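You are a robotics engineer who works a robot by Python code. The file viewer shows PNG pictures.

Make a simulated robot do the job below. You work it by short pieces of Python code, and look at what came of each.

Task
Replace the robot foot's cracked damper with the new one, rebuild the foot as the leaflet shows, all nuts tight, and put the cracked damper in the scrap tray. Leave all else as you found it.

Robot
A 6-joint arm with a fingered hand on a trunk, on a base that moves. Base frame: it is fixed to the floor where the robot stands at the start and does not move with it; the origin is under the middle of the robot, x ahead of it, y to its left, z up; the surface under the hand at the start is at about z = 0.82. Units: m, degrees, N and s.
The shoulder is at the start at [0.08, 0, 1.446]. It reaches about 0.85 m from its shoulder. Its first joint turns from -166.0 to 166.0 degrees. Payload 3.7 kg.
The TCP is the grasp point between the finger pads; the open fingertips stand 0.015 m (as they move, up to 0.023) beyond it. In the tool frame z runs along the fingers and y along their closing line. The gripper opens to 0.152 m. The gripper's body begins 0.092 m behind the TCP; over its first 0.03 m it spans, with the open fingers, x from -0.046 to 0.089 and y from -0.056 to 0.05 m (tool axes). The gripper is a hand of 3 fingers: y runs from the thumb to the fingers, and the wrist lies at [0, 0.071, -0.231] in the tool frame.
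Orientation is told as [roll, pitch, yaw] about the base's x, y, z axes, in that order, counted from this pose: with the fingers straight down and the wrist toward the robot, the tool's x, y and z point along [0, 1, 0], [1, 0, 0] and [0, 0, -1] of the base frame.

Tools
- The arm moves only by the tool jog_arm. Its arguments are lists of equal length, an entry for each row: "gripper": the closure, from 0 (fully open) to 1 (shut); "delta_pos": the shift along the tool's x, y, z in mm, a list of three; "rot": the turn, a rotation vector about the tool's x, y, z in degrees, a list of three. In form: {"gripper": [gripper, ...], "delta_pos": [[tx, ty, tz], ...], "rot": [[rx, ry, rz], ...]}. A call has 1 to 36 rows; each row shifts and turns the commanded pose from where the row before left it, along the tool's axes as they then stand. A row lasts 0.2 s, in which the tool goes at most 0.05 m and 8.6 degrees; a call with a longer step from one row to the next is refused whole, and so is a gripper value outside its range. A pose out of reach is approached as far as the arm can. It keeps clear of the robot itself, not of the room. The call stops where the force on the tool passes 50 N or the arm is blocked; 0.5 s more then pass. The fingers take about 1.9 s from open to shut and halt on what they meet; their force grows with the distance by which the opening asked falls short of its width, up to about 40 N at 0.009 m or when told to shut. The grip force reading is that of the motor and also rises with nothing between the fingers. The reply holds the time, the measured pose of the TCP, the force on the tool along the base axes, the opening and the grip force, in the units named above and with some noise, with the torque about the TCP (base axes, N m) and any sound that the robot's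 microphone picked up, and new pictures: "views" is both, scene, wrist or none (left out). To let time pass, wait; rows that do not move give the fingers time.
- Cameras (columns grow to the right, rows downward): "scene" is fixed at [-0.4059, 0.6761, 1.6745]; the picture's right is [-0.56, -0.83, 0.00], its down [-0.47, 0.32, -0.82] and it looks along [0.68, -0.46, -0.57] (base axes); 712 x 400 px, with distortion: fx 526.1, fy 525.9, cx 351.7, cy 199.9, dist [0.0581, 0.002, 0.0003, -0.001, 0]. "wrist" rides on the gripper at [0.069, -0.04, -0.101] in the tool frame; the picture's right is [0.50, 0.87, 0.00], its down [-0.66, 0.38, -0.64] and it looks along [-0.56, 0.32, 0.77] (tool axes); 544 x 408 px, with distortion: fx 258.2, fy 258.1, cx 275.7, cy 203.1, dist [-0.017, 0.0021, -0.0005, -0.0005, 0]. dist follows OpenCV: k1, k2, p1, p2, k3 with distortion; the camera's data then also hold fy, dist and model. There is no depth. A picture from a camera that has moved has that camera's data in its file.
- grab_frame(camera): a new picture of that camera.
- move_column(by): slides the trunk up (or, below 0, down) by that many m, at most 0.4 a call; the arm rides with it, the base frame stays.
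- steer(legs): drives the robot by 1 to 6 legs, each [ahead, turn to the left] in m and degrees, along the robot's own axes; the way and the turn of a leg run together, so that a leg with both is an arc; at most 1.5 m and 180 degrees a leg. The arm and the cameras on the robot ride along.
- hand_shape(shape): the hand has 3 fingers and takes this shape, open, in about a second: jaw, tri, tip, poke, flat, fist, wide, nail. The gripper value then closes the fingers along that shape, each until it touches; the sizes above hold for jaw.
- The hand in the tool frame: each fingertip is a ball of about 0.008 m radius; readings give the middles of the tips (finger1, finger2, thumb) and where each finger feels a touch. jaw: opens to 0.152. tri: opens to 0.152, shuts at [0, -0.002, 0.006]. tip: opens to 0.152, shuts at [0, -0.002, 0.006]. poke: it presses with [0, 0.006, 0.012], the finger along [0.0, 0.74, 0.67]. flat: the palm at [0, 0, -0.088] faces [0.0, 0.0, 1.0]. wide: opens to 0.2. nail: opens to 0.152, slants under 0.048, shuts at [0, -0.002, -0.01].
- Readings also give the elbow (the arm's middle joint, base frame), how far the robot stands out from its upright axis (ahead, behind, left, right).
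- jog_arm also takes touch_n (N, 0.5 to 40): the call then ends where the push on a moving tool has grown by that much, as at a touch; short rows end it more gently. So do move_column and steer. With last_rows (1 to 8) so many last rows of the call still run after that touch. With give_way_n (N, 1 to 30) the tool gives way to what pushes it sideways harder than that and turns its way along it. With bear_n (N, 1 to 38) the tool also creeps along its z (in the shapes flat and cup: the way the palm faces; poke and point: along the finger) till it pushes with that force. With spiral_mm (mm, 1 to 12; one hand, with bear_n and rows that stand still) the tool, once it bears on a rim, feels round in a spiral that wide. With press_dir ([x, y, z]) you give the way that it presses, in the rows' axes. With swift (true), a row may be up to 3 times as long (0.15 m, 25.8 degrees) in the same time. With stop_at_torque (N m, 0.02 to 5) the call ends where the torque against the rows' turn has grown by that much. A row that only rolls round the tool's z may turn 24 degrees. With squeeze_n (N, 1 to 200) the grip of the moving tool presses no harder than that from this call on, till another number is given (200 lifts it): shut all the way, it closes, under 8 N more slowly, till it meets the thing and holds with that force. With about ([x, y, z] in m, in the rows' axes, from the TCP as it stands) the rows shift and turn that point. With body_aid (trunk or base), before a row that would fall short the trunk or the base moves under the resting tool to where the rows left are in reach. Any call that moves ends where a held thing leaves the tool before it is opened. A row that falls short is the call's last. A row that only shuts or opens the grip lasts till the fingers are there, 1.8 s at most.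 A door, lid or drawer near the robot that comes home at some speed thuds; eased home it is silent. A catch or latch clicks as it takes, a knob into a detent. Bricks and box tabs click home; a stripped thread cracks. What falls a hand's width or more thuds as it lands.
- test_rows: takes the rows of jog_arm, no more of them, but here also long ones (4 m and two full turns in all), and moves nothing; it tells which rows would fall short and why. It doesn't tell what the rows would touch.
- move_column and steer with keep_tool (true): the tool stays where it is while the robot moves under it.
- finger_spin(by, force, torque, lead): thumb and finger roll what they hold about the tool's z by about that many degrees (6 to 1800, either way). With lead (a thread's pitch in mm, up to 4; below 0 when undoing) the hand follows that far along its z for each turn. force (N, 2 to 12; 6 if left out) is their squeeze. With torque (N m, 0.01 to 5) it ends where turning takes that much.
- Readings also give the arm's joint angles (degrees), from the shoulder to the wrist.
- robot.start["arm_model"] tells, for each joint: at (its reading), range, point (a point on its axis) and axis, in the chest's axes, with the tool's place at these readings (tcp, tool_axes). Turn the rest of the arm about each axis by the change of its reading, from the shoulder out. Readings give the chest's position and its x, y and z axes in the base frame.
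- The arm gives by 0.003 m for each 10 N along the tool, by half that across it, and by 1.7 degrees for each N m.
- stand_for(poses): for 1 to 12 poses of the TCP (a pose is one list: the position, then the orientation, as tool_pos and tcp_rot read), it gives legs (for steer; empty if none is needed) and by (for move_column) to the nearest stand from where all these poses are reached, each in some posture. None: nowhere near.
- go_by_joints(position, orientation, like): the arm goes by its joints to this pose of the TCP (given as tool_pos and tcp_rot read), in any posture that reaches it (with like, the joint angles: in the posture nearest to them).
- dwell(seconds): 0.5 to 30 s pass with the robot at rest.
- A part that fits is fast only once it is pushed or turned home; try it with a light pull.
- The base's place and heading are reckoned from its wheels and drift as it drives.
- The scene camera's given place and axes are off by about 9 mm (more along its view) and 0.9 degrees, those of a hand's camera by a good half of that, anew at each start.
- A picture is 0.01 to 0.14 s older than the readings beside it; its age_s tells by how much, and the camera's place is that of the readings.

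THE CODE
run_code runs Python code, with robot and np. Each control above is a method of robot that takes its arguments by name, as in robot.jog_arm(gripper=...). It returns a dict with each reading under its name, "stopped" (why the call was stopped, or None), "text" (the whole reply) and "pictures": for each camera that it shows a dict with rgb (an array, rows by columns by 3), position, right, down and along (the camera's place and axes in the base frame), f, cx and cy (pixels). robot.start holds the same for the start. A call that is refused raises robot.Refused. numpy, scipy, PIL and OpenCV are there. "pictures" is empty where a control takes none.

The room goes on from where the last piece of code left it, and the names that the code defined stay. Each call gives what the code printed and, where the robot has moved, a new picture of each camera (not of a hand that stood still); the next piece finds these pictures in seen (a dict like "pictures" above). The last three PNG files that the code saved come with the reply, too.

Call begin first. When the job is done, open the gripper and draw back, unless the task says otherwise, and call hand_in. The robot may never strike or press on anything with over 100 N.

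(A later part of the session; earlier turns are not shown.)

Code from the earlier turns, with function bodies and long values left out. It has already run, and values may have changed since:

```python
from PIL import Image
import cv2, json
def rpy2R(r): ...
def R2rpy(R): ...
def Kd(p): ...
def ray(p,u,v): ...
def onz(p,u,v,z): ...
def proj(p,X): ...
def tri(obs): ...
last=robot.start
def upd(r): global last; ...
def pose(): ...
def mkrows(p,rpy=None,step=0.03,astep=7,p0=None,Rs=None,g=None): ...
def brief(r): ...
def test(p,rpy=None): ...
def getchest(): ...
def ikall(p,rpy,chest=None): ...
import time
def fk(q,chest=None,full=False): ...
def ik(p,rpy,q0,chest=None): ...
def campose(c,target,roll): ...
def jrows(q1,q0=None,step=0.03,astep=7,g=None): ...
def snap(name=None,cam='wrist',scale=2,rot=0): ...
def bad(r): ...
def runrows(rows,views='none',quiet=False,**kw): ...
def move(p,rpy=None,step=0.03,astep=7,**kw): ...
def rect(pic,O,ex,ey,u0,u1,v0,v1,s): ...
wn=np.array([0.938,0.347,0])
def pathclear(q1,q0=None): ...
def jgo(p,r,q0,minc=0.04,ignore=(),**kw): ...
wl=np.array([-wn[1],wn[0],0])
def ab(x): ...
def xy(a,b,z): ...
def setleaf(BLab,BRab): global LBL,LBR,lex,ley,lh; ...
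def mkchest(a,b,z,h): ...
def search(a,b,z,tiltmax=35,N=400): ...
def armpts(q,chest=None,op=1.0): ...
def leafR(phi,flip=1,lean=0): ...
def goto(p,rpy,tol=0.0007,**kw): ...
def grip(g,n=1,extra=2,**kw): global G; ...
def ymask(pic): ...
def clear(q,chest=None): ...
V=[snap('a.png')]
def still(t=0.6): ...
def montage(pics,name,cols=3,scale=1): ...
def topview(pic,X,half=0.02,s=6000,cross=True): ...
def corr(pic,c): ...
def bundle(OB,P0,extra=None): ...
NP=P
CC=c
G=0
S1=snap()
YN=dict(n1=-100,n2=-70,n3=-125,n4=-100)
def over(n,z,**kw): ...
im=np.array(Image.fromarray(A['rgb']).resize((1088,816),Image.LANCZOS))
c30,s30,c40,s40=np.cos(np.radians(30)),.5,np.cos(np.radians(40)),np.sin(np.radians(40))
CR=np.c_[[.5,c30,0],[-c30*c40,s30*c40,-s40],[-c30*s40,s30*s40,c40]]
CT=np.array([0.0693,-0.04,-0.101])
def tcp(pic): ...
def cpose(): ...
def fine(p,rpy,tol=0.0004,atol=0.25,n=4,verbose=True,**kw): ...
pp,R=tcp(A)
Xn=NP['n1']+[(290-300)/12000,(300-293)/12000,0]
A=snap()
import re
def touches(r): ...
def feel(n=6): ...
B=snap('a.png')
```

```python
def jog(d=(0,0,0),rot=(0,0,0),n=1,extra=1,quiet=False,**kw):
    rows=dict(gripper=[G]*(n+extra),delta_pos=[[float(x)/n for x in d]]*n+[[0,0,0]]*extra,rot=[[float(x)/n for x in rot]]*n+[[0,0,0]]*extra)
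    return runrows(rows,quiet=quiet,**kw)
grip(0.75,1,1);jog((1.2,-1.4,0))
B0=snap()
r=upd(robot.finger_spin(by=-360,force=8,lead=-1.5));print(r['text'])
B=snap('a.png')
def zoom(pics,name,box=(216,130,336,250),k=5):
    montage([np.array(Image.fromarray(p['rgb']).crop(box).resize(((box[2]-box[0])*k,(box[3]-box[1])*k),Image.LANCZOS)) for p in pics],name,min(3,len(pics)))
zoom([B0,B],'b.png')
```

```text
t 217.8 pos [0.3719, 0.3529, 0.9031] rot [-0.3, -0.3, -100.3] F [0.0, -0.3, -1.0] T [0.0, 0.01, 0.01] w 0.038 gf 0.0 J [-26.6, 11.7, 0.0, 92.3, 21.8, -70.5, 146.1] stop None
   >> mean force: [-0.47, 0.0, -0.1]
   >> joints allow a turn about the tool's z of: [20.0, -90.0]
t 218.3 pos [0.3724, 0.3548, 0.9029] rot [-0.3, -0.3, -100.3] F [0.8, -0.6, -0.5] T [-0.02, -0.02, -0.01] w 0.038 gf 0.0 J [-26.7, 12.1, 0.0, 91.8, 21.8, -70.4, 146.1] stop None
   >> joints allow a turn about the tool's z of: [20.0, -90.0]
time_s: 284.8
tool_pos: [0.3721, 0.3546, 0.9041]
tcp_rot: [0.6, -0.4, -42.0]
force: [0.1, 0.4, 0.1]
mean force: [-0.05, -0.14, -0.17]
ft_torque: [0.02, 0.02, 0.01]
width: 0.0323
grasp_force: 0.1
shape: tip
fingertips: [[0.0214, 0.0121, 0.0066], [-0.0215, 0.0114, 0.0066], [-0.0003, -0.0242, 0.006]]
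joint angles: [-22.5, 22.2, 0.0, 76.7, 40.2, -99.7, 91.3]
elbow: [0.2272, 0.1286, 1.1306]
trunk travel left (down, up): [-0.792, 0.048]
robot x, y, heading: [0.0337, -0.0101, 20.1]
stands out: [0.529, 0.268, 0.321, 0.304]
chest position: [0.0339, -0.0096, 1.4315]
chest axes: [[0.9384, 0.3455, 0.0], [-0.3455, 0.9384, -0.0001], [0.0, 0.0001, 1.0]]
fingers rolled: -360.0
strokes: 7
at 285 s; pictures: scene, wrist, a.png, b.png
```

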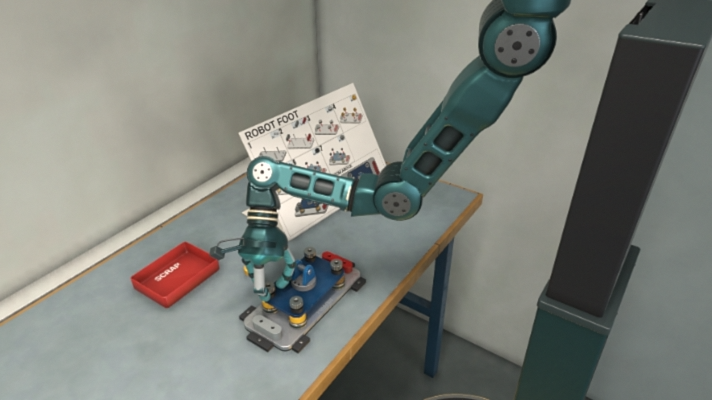

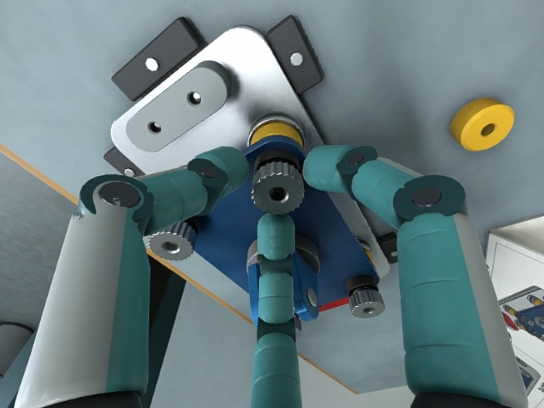

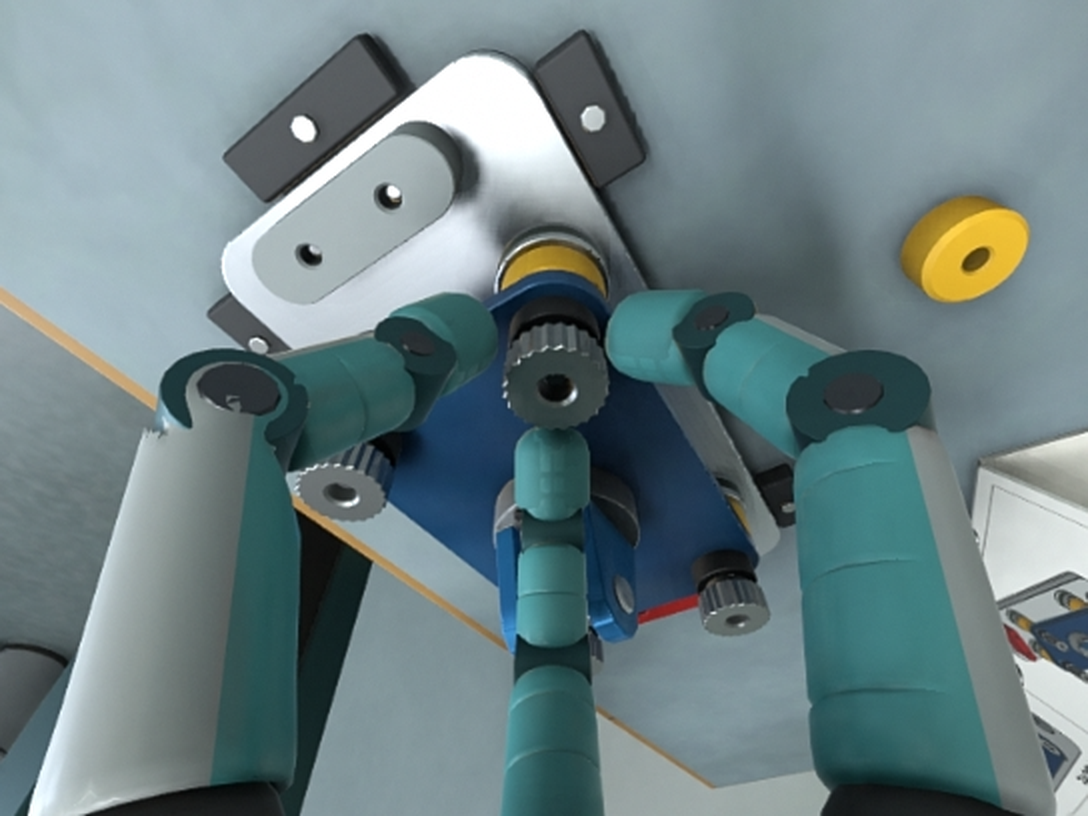

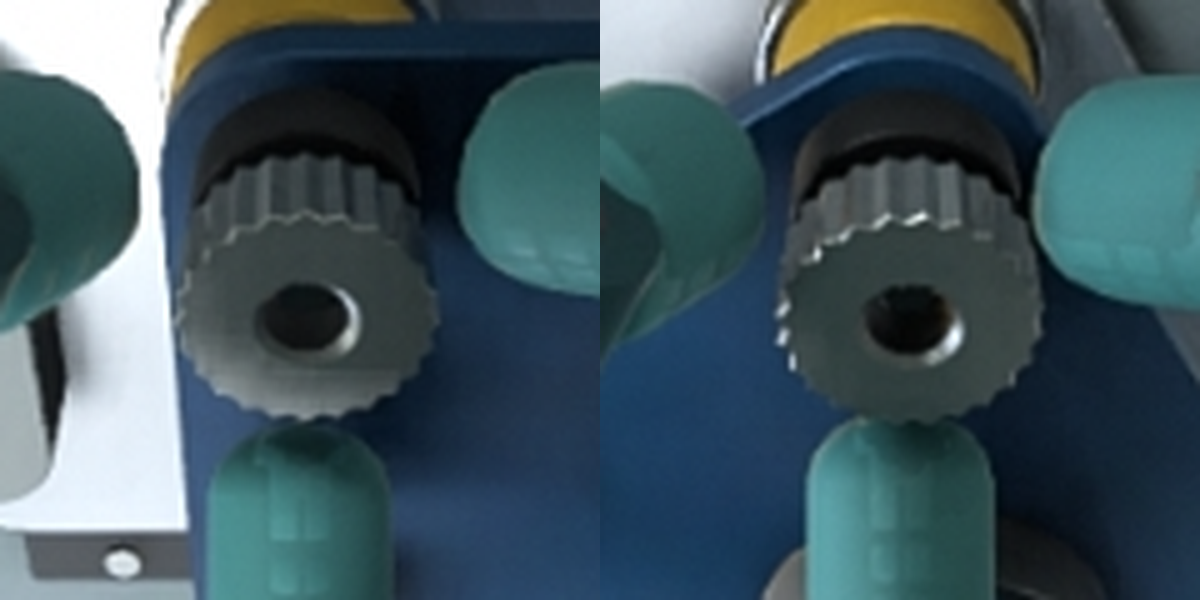

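```python
G=0.75
jog(n=1)
fine(np.r_[NP['n1'][:2],0.9035],[0,0,-110],n=2);
grip(1.0,1,3,squeeze_n=25);feel(2);Z=[snap()]
for i in range(5):
    jog(rot=(0,0,-4),n=2,extra=2,stop_at_torque=1.0);Z.append(snap())
zoom(Z,'b.png',k=4)
```

```text
t 285.6 pos [0.3721, 0.3546, 0.9041] rot [0.6, -0.3, -42.0] F [-1.0, 0.2, 0.0] T [0.02, 0.03, -0.03] w 0.0378 gf 0.1 J [-22.5, 22.2, 0.0, 76.7, 40.2, -99.7, 91.3] stop None
   >> mean force: [0.02, 0.16, 0.03]
   >> joints allow a turn about the tool's z of: [80.0, -30.0]
fine 1 err mm [-0.58 -0.12  0.19] [0.04 0.09 0.17] read [ 1.  -0.1  0. ] F [0.2, 0.5, -0.1]
t 291.6 pos [0.3737, 0.3543, 0.9025] rot [0.0, 0.2, -109.8] F [-0.5, 0.3, 0.0] T [0.02, -0.01, 0.01] w 0.022 gf 17.5 J [-28.2, 10.7, 0.0, 93.6, 15.1, -66.9, 156.9] stop None
   >> mean force: [0.07, 0.64, 0.19]
   >> touch: [[0.0117, 0.0063, 0.0051], [-0.0122, 0.0063, 0.0069], [-0.0006, -0.0132, 0.0062]]
   >> joints allow a turn about the tool's z of: [10.0, -100.0]
tips [[16.1, 9.4, 4.9], [-15.7, 8.8, 6.3], [-0.7, -17.9, 6.2]] centre [0.37 0.26] r 18.19 F [ 0.03  0.64 -0.2 ] T [ 0.025 -0.01   0.045]
touch [[11.0, 6.8, 4.8], [-12.0, 6.2, 6.2], [0.0, -12.8, 5.7]]
t 293.5 pos [0.3737, 0.3543, 0.9026] rot [0.1, 0.2, -106.0] F [0.0, 1.1, -0.2] T [0.02, -0.02, -0.04] w 0.022 gf 17.8 J [-27.6, 10.9, 0.0, 93.3, 17.8, -68.0, 152.5] stop None
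   >> mean force: [0.58, 1.27, 0.27]
   >> touch: [[0.0112, 0.0074, 0.0055], [-0.0107, 0.007, 0.0062], [0.0003, -0.0133, 0.0057]]
   >> joints allow a turn about the tool's z of: [10.0, -90.0]
t 294.8 pos [0.3738, 0.3545, 0.903] rot [0.0, -0.2, -101.9] F [-0.5, 0.0, -3.0] T [0.05, 0.01, -0.01] w 0.021 gf 18.5 J [-26.9, 11.6, 0.0, 92.4, 20.6, -69.8, 147.8] stop None
   >> mean force: [0.45, -0.01, -1.98]
   >> touch: [[0.0108, 0.0069, 0.0061], [-0.0111, 0.0079, 0.0058], [0.0001, -0.013, 0.0062]]
   >> joints allow a turn about the tool's z of: [20.0, -90.0]
t 296.1 pos [0.3739, 0.3545, 0.9029] rot [-0.1, 0.0, -98.0] F [-2.5, 0.8, -0.2] T [0.02, 0.01, -0.02] w 0.0211 gf 22.6 J [-26.2, 12.1, 0.0, 91.7, 23.3, -71.1, 143.4] stop None
   >> mean force: [-1.8, -0.01, -0.76]
   >> touch: [[0.0113, 0.0061, 0.0048], [-0.0119, 0.0072, 0.007], [0.0007, -0.0126, 0.0054]]
   >> joints allow a turn about the tool's z of: [20.0, -80.0]
t 297.4 pos [0.3739, 0.3546, 0.9029] rot [-0.2, -0.1, -93.8] F [-1.6, -1.3, -3.1] T [0.04, 0.01, -0.03] w 0.021 gf 25.1 J [-25.6, 12.7, 0.0, 91.0, 25.8, -73.0, 138.9] stop None
   >> mean force: [-0.77, -0.57, -2.48]
   >> touch: [[0.0112, 0.0059, 0.0042], [-0.0118, 0.0073, 0.006], [0.0001, -0.0132, 0.0056]]
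   >> joints allow a turn about the tool's z of: [20.0, -80.0]
t 298.7 pos [0.3738, 0.3545, 0.9029] rot [-0.2, 0.0, -89.9] F [-0.2, 1.7, -2.7] T [0.02, 0.03, -0.05] w 0.021 gf 24.8 J [-25.0, 13.1, 0.0, 90.4, 28.1, -74.8, 134.8] stop None
   >> mean force: [0.09, 0.76, -3.04]
   >> touch: [[0.0117, 0.007, 0.0047], [-0.0117, 0.0072, 0.006], [-0.0002, -0.0131, 0.0059]]
   >> joints allow a turn about the tool's z of: [30.0, -80.0]
at 299 s; pictures: scene, wrist, b.png
```

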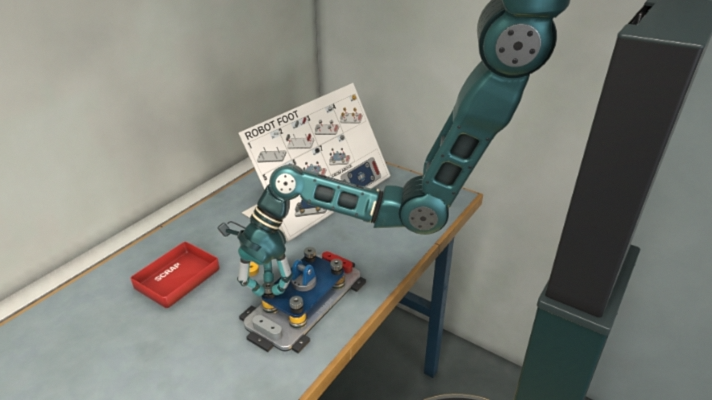

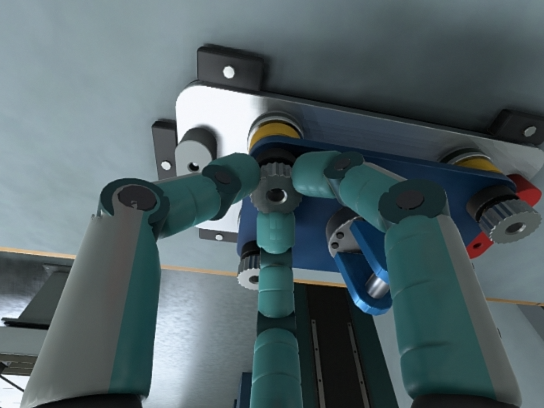

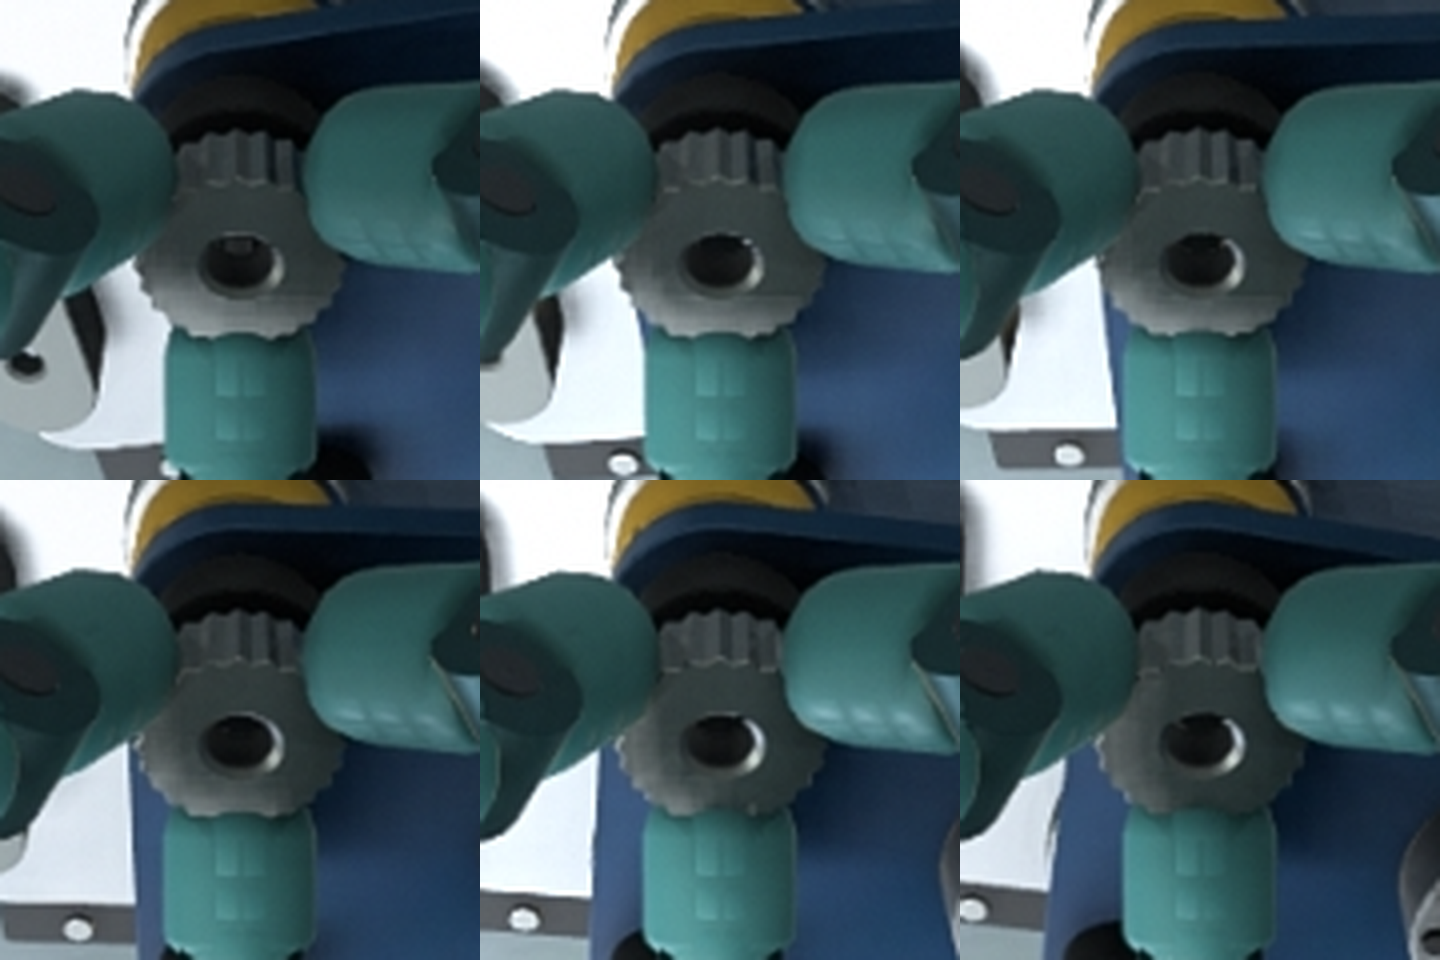

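```python
import datetime;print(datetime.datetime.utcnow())
GO=0.755
def rows_(spec):
    return dict(gripper=[float(s[0]) for s in spec],delta_pos=[[float(x) for x in s[1]] for s in spec],rot=[[float(x) for x in s[2]] for s in spec])
Z3=[0,0,0]
def mf(r): return np.array(r.get('mean force',r['force']))
def stroke_off(ang=60,pitch=1.25,sq=12,pull=1.5):
    # starts open at the low yaw; ends shut at the high yaw, pulled up
    global G
    G=1.0;dz=-pitch*ang/360
    r=runrows(rows_([(1,Z3,Z3)]*2+[(1,[0,0,dz/4],[0,0,-ang/4])]*4+[(1,Z3,Z3)]*2),quiet=True,squeeze_n=sq)
    f0=mf(r);T=r['ft_torque']
    r=runrows(rows_([(1,[0,0,-pull],Z3)]+[(1,Z3,Z3)]*3),quiet=True)
    return f0,mf(r),T,r
def reset_off(ang=60,pull=1.5):
    global G
    G=GO
    return runrows(rows_([(1,[0,0,pull],Z3),(GO,Z3,Z3),(GO,Z3,Z3)]+[(GO,Z3,[0,0,ang/3])]*3+[(GO,Z3,Z3)]),quiet=True)
grip(GO,1,1)
fine(np.r_[NP['n1'][:2],0.9035],[0,0,-123],n=2)
t0=time.time();Z=[snap()]
for i in range(6):
    f0,f1,T,r=stroke_off();print(i,f0,f1,T,r['tool_pos'],r['tcp_rot'],r['width'],r['time_s'])
    if abs(f1[2]-f0[2])<1.2: break
    reset_off()
Z.append(snap());zoom(Z,'b.png');print(time.time()-t0)
```

```text
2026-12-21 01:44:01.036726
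t 300.0 pos [0.3737, 0.353, 0.9048] rot [-0.2, 0.0, -89.9] F [-0.2, 0.5, -0.2] T [0.01, -0.01, -0.01] w 0.0373 gf 0.0 J [-25.0, 13.2, 0.0, 90.5, 28.0, -75.0, 134.9] stop None
   >> mean force: [0.21, 0.32, -1.73]
   >> joints allow a turn about the tool's z of: [30.0, -80.0]
t 302.3 pos [0.3739, 0.352, 0.9019] rot [0.0, 0.4, -122.7] F [-0.7, -0.2, -0.3] T [-0.01, 0.0, -0.03] w 0.0373 gf 0.0 J [-30.4, 9.8, 0.0, 94.8, 4.8, -64.5, 172.7] stop None
   >> out of reach, approached as far as the arm can: row 1 (row 1: joint 6 at its end (1 is at the shoulder); short by 0.004 m and 1.0 degrees)
   >> joints allow a turn about the tool's z of: [0.0, -110.0]
Traceback (most recent call last):
  File "code69", line 21, in <module>
    fine(np.r_[NP['n1'][:2],0.9035],[0,0,-123],n=2)
    ~~~~^^^^^^^^^^^^^^^^^^^^^^^^^^^^^^^^^^^^^^^^^^^
  File "code65", line 16, in fine
    r=runrows(rows,quiet=True,**kw)
  File "code10", line 9, in runrows
    if 'out of reach' in r['text']: raise RuntimeError('fell short')
                                    ^^^^^^^^^^^^^^^^^^^^^^^^^^^^^^^^
RuntimeError: fell short
at 302 s; pictures: scene, wrist
```

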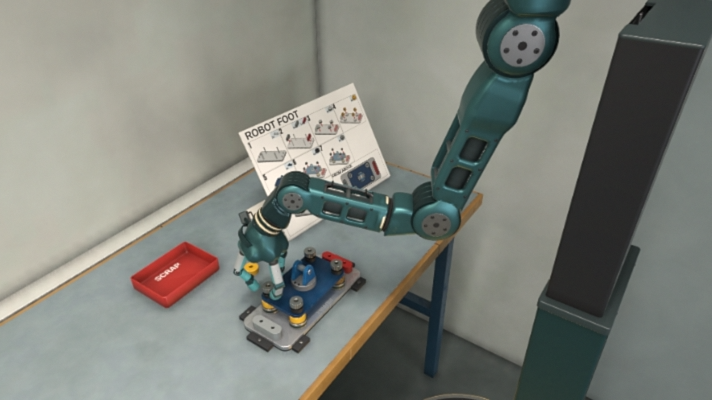

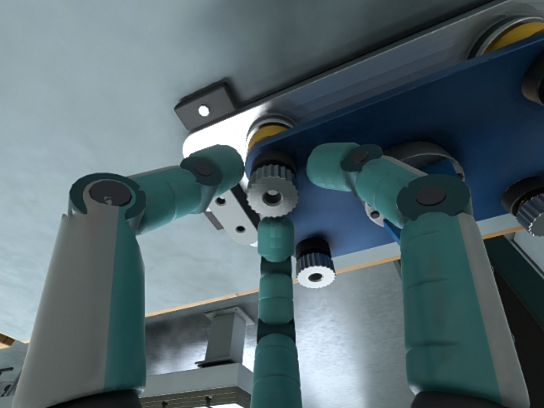

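```python
fine(np.r_[NP['n1'][:2],0.9035],[0,0,-116],n=3)
t0=time.time();Z=[snap()]
for i in range(6):
    f0,f1,T,r=stroke_off();print(i,f0,f1,T,r['tool_pos'],r['tcp_rot'],r['width'],r['time_s'])
    if abs(f1[2]-f0[2])<1.2 and abs(f1[2])<1.2: break
    reset_off()
Z.append(snap());zoom(Z,'b.png');print(time.time()-t0)
```

```text
fine 2 err mm [-0.09 -0.31 -0.71] [-0.03 -0.23 -0.09] read [ 1.6  1.4 -1.5] F [0.3, -0.7, -0.1]
0 [ 1.23  1.64 -0.08] [ 1.49  2.25 -2.15] [0.02, -0.03, -0.04] [0.3741, 0.3541, 0.9014] [0.0, 0.1, -55.9] 0.0224 308.6
1 [-1.4   0.94  0.2 ] [-1.68  0.65 -2.06] [0.02, 0.05, -0.01] [0.3722, 0.3552, 0.9028] [-0.2, 0.1, -56.3] 0.0217 314.7
2 [0.92 1.29 0.37] [2.15 2.66 0.18] [0.01, -0.01, -0.04] [0.3722, 0.3536, 0.9039] [0.0, 0.4, -56.0] 0.023 320.8
46.373652935028076
at 321 s; pictures: scene, wrist, b.png
```

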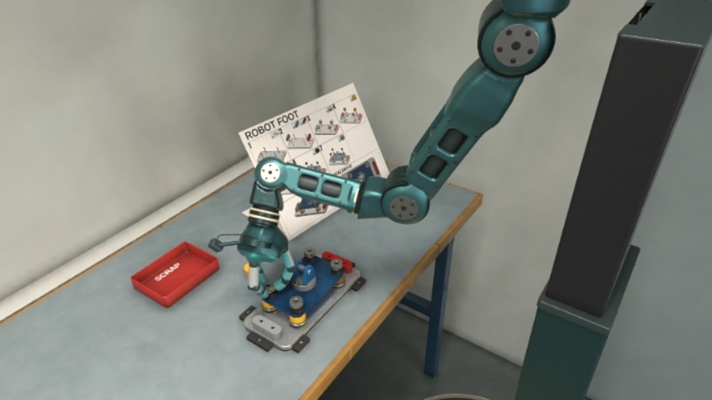

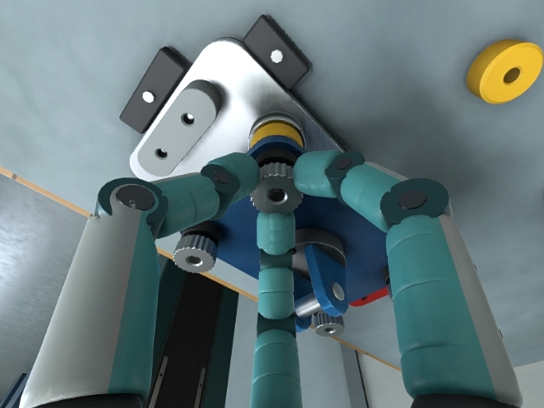

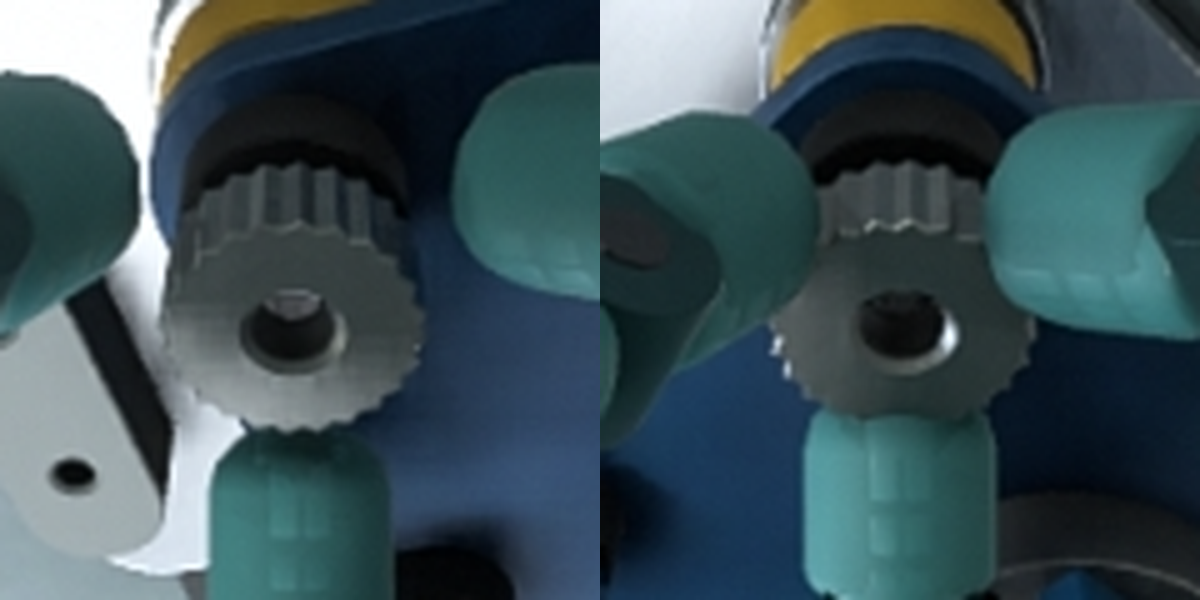

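```python
def pulltest(already=0.0,maxp=7):
    tot=already
    while tot<maxp:
        r=runrows(rows_([(1,[0,0,-1.75],Z3)]+[(1,Z3,Z3)]*3),quiet=True);tot+=1.75
        if mf(r)[2]<-1.8: return False,tot,mf(r)
    return True,tot,mf(r)
def nutheight(pic,n):
    return None
def unscrew(nmax,ang=60,pitch=1.25,sq=12,start_open=True):
    for i in range(nmax):
        f0,f1,T,r=stroke_off(ang,pitch,sq,pull=2.0);tot=2.0;free=False
        if f1[2]>-1.8: free,tot,f1=pulltest(2.0)
        print(i,f0,f1,T[2],r['tool_pos'],r['width'],tot)
        if free: print('FREE');return True
        reset_off(ang,tot)
    return False
free,tot,f=pulltest(1.5);print(free,tot,f)
if not free:
    reset_off(60,tot);Z=[snap()]
    free=unscrew(9);Z.append(snap());zoom(Z,'b.png')
```

```text
False 3.25 [ 1.42  2.94 -4.1 ]
0 [-1.25  1.47 -0.14] [-0.08  1.87 -3.06] -0.03 [0.372, 0.3538, 0.9045] 0.0218 2.0
1 [-0.37  0.53  0.97] [-1.76  1.04 -3.52] -0.04 [0.3725, 0.3541, 0.9051] 0.0212 2.0
2 [-0.4   0.91 -0.06] [ 0.2   2.02 -2.48] -0.04 [0.3724, 0.3549, 0.9042] 0.0242 2.0
3 [-0.04 -0.27  0.29] [-1.66  0.58 -6.59] 0.01 [0.3731, 0.3534, 0.9051] 0.0231 2.0
4 [ 0.1  -0.99  0.02] [-0.6  -0.96 -2.68] -0.02 [0.3725, 0.3536, 0.9047] 0.0229 2.0
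5 [-1.49  0.9   0.62] [-0.79  0.56 -3.65] -0.01 [0.3731, 0.3532, 0.9076] 0.0211 2.0
6 [0.92 0.3  0.26] [ 0.76  0.65 -3.07] 0.0 [0.3733, 0.3529, 0.9074] 0.0246 2.0
7 [ 0.03 -0.25  0.37] [ 0.21 -0.32 -3.97] -0.03 [0.3725, 0.3541, 0.9071] 0.0216 2.0
8 [ 1.22  1.64 -0.22] [ 1.44  3.23 -5.44] -0.03 [0.3738, 0.3541, 0.9075] 0.0204 3.75
at 381 s; pictures: scene, wrist, b.png
```

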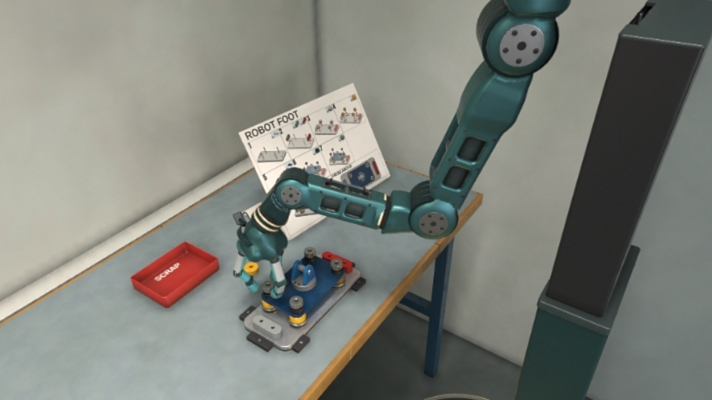

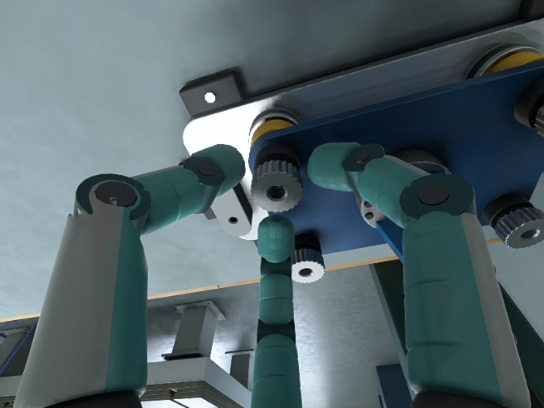

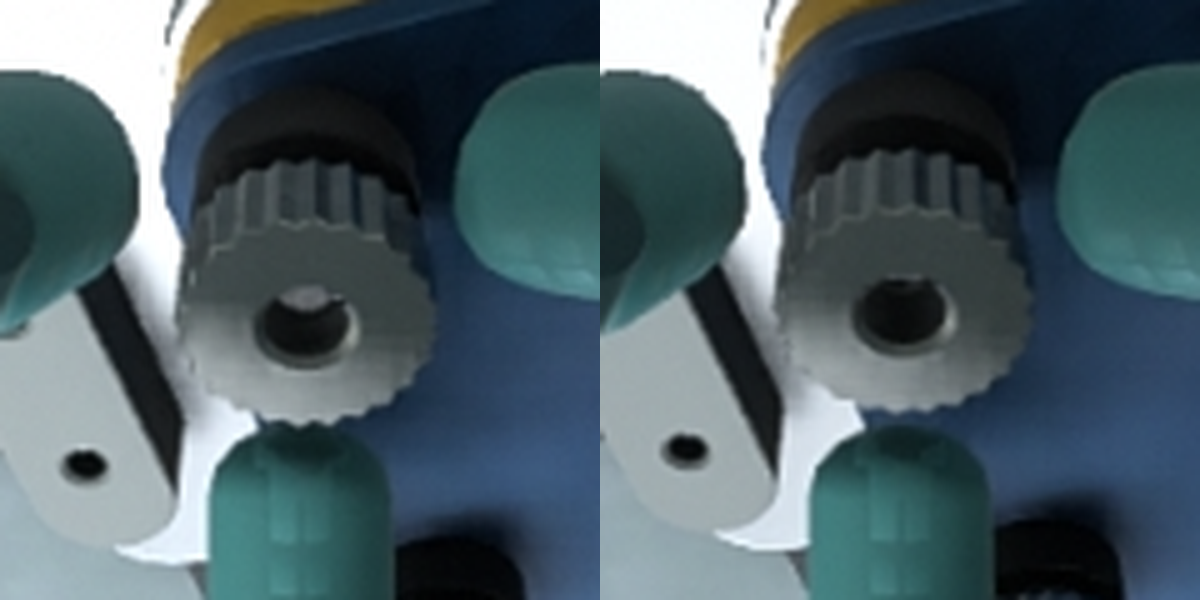

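```python
Z=[snap()]
free=unscrew(14,pitch=1.0);Z.append(snap());zoom(Z,'b.png')
```

```text
0 [-1.81  0.15  1.01] [-2.44  1.92 -2.46] -0.05 [0.3728, 0.3545, 0.9085] 0.0207 2.0
1 [-1.49  0.87 -0.14] [-0.73 -0.1  -3.14] -0.03 [0.3731, 0.3539, 0.9066] 0.0207 2.0
2 [0.37 0.27 0.39] [-0.74 -1.12 -5.75] 0.01 [0.3726, 0.3542, 0.9069] 0.0213 3.75
3 [ 0.89 -0.08  0.58] [ 1.33  1.8  -3.26] 0.01 [0.3724, 0.3546, 0.9067] 0.0203 2.0
4 [-0.95 -2.79  0.33] [-1.2  -2.29 -2.4 ] -0.01 [0.3719, 0.3535, 0.9071] 0.0221 2.0
5 [-0.63 -0.09  0.15] [-2.54 -0.38 -2.  ] -0.01 [0.3722, 0.3536, 0.9064] 0.0218 2.0
6 [-1.01  0.17  0.04] [ 0.29  0.09 -0.44] 0.04 [0.3722, 0.3541, 0.9085] 0.023 7.25
FREE
at 427 s; pictures: scene, wrist, b.png
```

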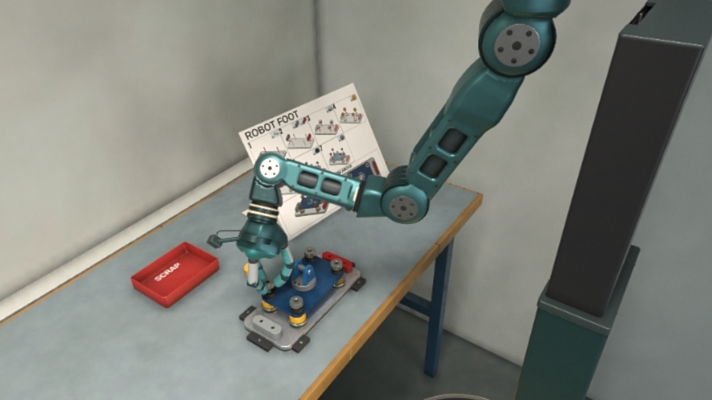

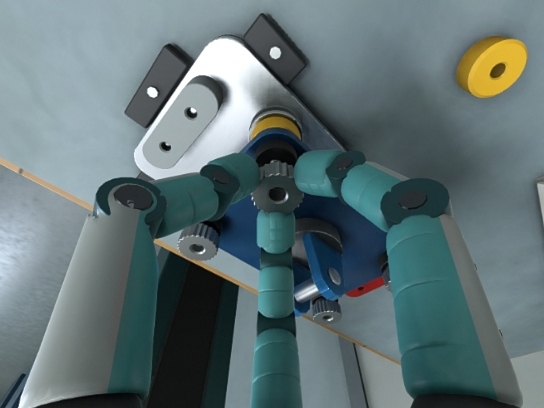

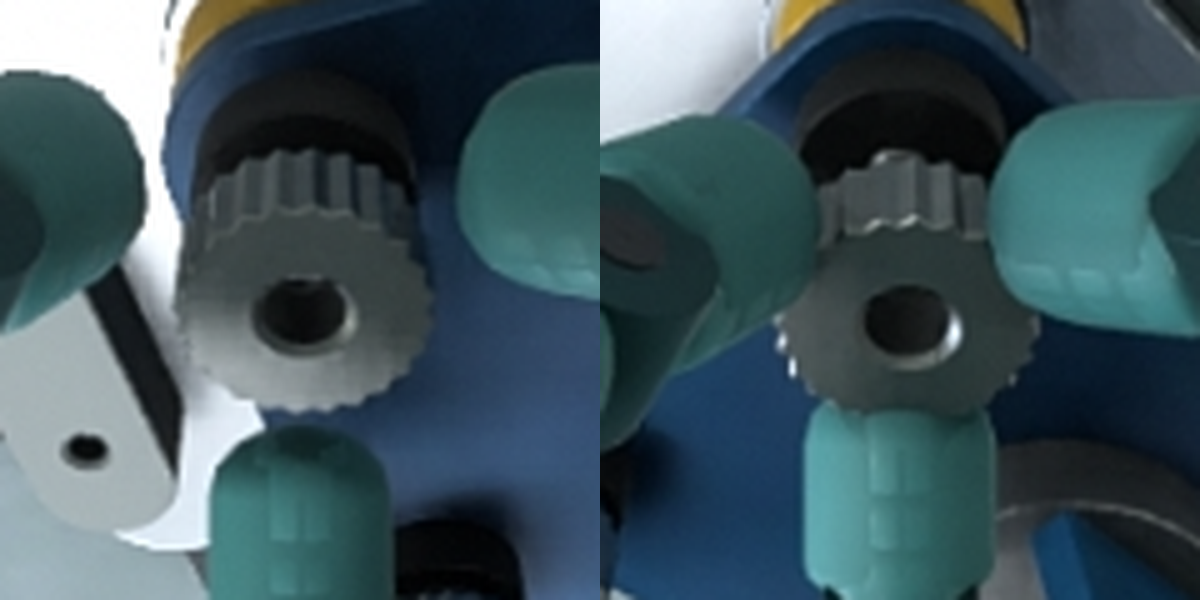

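```python
jog((0,0,-28),n=7);A=snap('a.png')
SPOT={'n1':(0.47,-0.21),'n2':(0.41,-0.21),'n3':(0.35,-0.21),'n4':(0.47,-0.15),'b1':(0.41,-0.15),'b2':(0.35,-0.15),'b3':(0.47,-0.09),'b4':(0.41,-0.09)}
for n,(a,b) in SPOT.items():
    for z in (0.97,0.836):
        q,e=ik(xy(a,b,z),[0,0,-130],[0,20,0,80,20,-70,140.]);print(n,z,np.round(q),e<1e-3,clear(q))
```

```text
t 429.0 pos [0.3725, 0.3533, 0.9426] rot [0.0, 0.2, -56.0] F [0.3, -0.1, -0.7] T [0.0, 0.05, -0.04] w 0.023 gf 11.9 J [-22.3, 20.2, 0.0, 88.3, 40.0, -98.6, 108.3] stop None
   >> touch: [[0.0119, 0.0072, 0.0057], [-0.0108, 0.0067, 0.0063], [-0.0007, -0.0135, 0.0054]]
   >> joints allow a turn about the tool's z of: [60.0, -30.0]
n1 0.97 [ 37.  16.   0. 102.  36. -97. 125.] True {'leaf': 0.126, 'wall': 0.411, 'table': 0.134, 'foot': 0.181}
n1 0.836 [ 37.  13.   0.  76.  38. -74. 108.] True {'leaf': 0.064, 'wall': 0.411, 'table': 0.0, 'foot': 0.156}
n2 0.97 [  43.    8.    0.  112.   39. -103.  123.] True {'leaf': 0.177, 'wall': 0.471, 'table': 0.134, 'foot': 0.181}
n2 0.836 [ 43.   5.   0.  87.  38. -80. 105.] True {'leaf': 0.116, 'wall': 0.471, 'table': 0.0, 'foot': 0.156}
n3 0.97 [  51.    2.    0.  120.   42. -109.  118.] True {'leaf': 0.229, 'wall': 0.531, 'table': 0.134, 'foot': 0.181}
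n3 0.836 [ 51.  -2.   0.  95.  39. -86.  99.] True {'leaf': 0.17, 'wall': 0.531, 'table': -0.0, 'foot': 0.157}
n4 0.97 [ 28.  11.   0. 109.  33. -95. 132.] True {'leaf': 0.132, 'wall': 0.411, 'table': 0.134, 'foot': 0.122}
n4 0.836 [ 28.   7.   0.  84.  35. -71. 116.] True {'leaf': 0.071, 'wall': 0.411, 'table': -0.0, 'foot': 0.097}
b1 0.97 [  34.    2.    0.  120.   36. -100.  130.] True {'leaf': 0.183, 'wall': 0.471, 'table': 0.134, 'foot': 0.122}
b1 0.836 [ 34.  -1.   0.  94.  37. -76. 112.] True {'leaf': 0.123, 'wall': 0.471, 'table': 0.0, 'foot': 0.097}
b2 0.97 [  42.   -5.    0.  128.   39. -104.  125.] True {'leaf': 0.235, 'wall': 0.531, 'table': 0.134, 'foot': 0.123}
b2 0.836 [ 42.  -9.   0. 102.  38. -81. 106.] True {'leaf': 0.176, 'wall': 0.531, 'table': -0.0, 'foot': 0.097}
b3 0.97 [ 19.   7.   0. 114.  29. -92. 140.] True {'leaf': 0.138, 'wall': 0.411, 'table': 0.134, 'foot': 0.066}
b3 0.836 [ 19.   3.   0.  89.  32. -67. 125.] True {'leaf': 0.077, 'wall': 0.411, 'table': 0.0, 'foot': 0.038}
b4 0.97 [ 23.  -2.   0. 125.  31. -95. 138.] True {'leaf': 0.19, 'wall': 0.471, 'table': 0.134, 'foot': 0.066}
b4 0.836 [ 23.  -6.   0.  99.  33. -70. 122.] True {'leaf': 0.129, 'wall': 0.471, 'table': -0.0, 'foot': 0.038}
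at 429 s; pictures: scene, wrist, a.png
```

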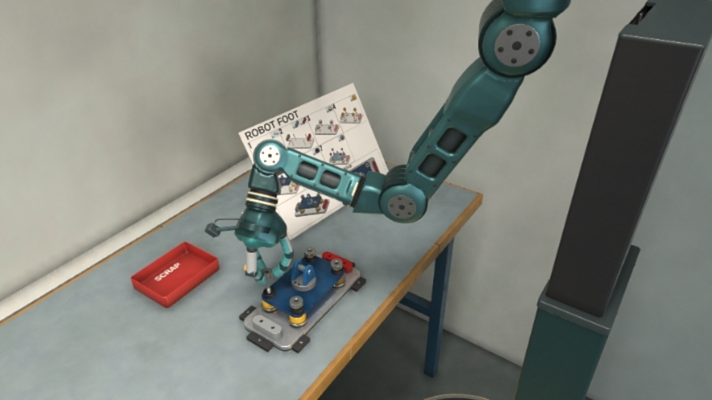

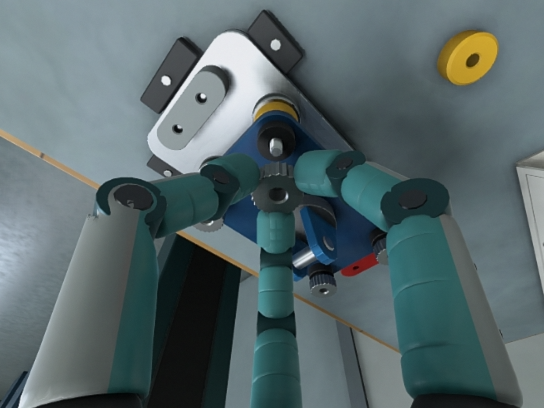

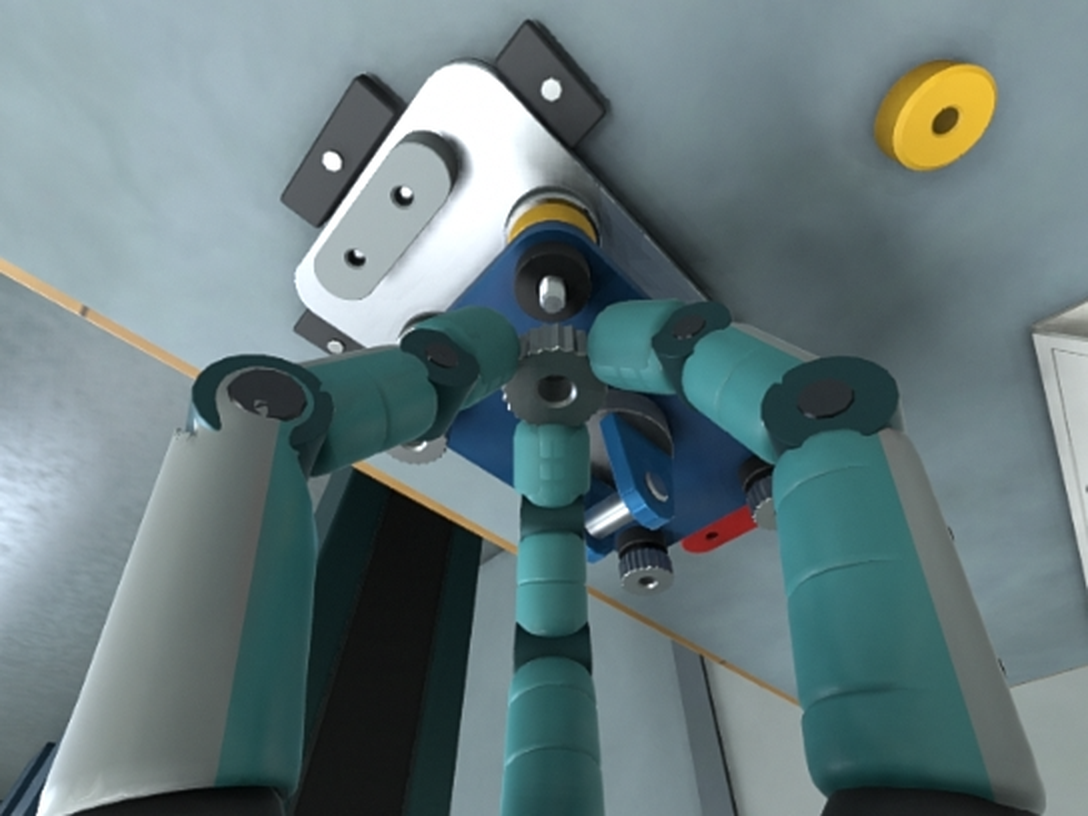

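```python
ZT=0.975
def safemove(p,rpy,**kw):
    rows=mkrows(p,rpy,kw.pop('step',0.035),7)
    t=robot.test_rows(**rows)['text'];assert 'every row is in reach' in t,t
    return runrows(rows,**kw)
def up(yaw=None,z=None):
    p,R=pose();y=R2rpy(R)[2]
    return safemove(np.r_[p[:2],z or ZT],[0,0,y if yaw is None else yaw],quiet=True)
PARK={}
def park(name,yaw=-130):
    global G
    a,b=SPOT[name]
    safemove(xy(a,b,ZT),[0,0,yaw],quiet=True)
    safemove(xy(a,b,0.848),[0,0,yaw],quiet=True);still(0.5)
    r=move(xy(a,b,0.832),[0,0,yaw],step=0.0015,touch_n=2.5,quiet=True);print('down',r['tool_pos'],r['force'],touches(r))
    pic0=snap()
    grip(0.72,2,1)
    p,R=pose();move(p+[0,0,0.045],[0,0,yaw],step=0.012,quiet=True);still(0.5)
    pic=snap();PARK[name]=(p,pic0,pic);return pic
up(-95);A=park('n1');zoom([PARK['n1'][1],A],'b.png',(196,100,356,260),4)
```

```text
t 438.6 pos [0.5141, -0.0333, 0.8395] rot [0.3, -0.1, -130.1] F [1.2, 0.3, 0.6] T [-0.01, 0.01, 0.01] w 0.0228 gf 12.4 J [36.4, 13.3, 0.0, 76.0, 37.5, -74.3, 108.2] stop stopped in row 10: the force on the tool changed by as much as was asked; the commanded pose now lies on the row's line, as far along as the tool got
   >> touch: [[0.0111, 0.0071, 0.0061], [-0.0106, 0.0065, 0.0059], [-0.0001, -0.0128, 0.0047]]
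   >> joints allow a turn about the tool's z of: [50.0, -290.0]
   >> stopped in row 10: the force on the tool changed by as much as was asked; the commanded pose now lies on the row's line, as far along as the tool got
down [0.5141, -0.0333, 0.8395] [1.2, 0.3, 0.6] [[0.0111, 0.0071, 0.0061], [-0.0106, 0.0065, 0.0059], [-0.0001, -0.0128, 0.0047]]
t 440.1 pos [0.514, -0.0333, 0.8393] rot [0.2, -0.1, -130.1] F [-0.1, 0.1, -0.8] T [0.01, 0.02, 0.0] w 0.0436 gf 0.1 J [36.4, 13.3, 0.0, 76.0, 37.5, -74.4, 108.2] stop None
   >> mean force: [0.23, 0.07, 0.76]
   >> joints allow a turn about the tool's z of: [50.0, -290.0]
at 442 s; pictures: scene, wrist, b.png
```

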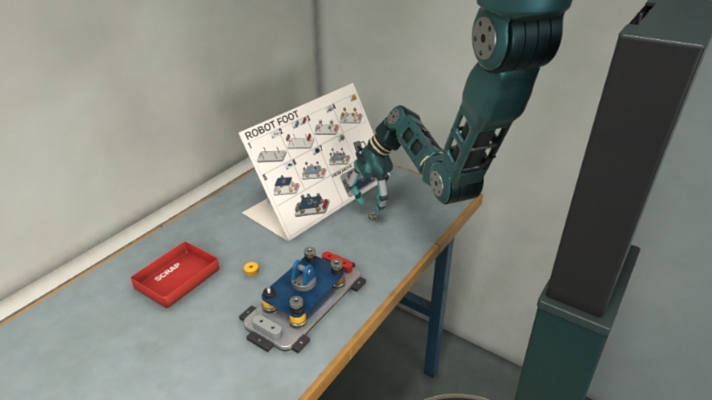

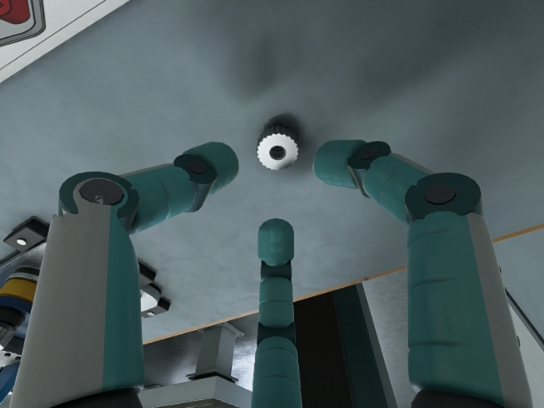

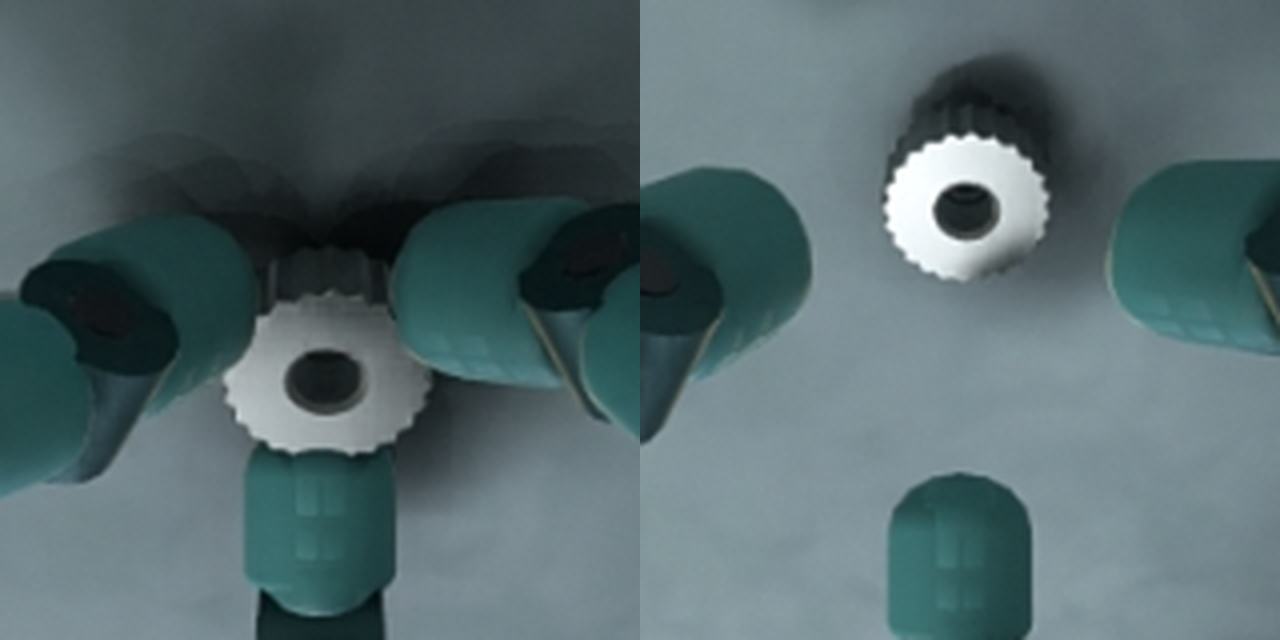

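```python
toolcam=dict(A);toolcam.update(position=CT,right=CR[:,0],down=CR[:,1],along=CR[:,2]);toolcam=corr(toolcam,CC)
for u,v in ((101,191),(195,166)):
    r=ray(toolcam,u,v);print(toolcam['position']+r*(0.0095-toolcam['position'][0])/r[0])
# lug pin cap (far side) from views
o=[(corr(V[0],CC),279,142.5),(corr(V[1],CC),822-544,90),(corr(V[4],CC),821-544,608-408),(corr(S1,CC),340.5,357.5),(corr(V[2],CC),1330-1088,134)]
X,e=tri(o);print(X,ab(X),e)
CEN=np.mean([NP[n] for n in NP],0);print(CEN,ab(CEN))
montage([rect(corr(V[i],CC),np.r_[CEN[:2],z],wl*-1,wn,-.04,.04,-.04,.04,5000) for z in (0.887,0.93) for i in (1,3,5)],'a.png',3)
```

```text
[ 0.0095 -0.0591 -0.0463]
[ 0.0095 -0.0399 -0.0184]
[0.3786 0.2804 0.9179] [0.4524 0.1317 0.9179] [array([ 0. , -0.3]), array([1.5, 2. ]), array([2. , 0.5]), array([ 0.6, -2.2]), array([-4.6,  1.6])]
[0.3606 0.2751 0.9024] [0.4337 0.1329 0.9024]
at 442 s; pictures: a.png
```

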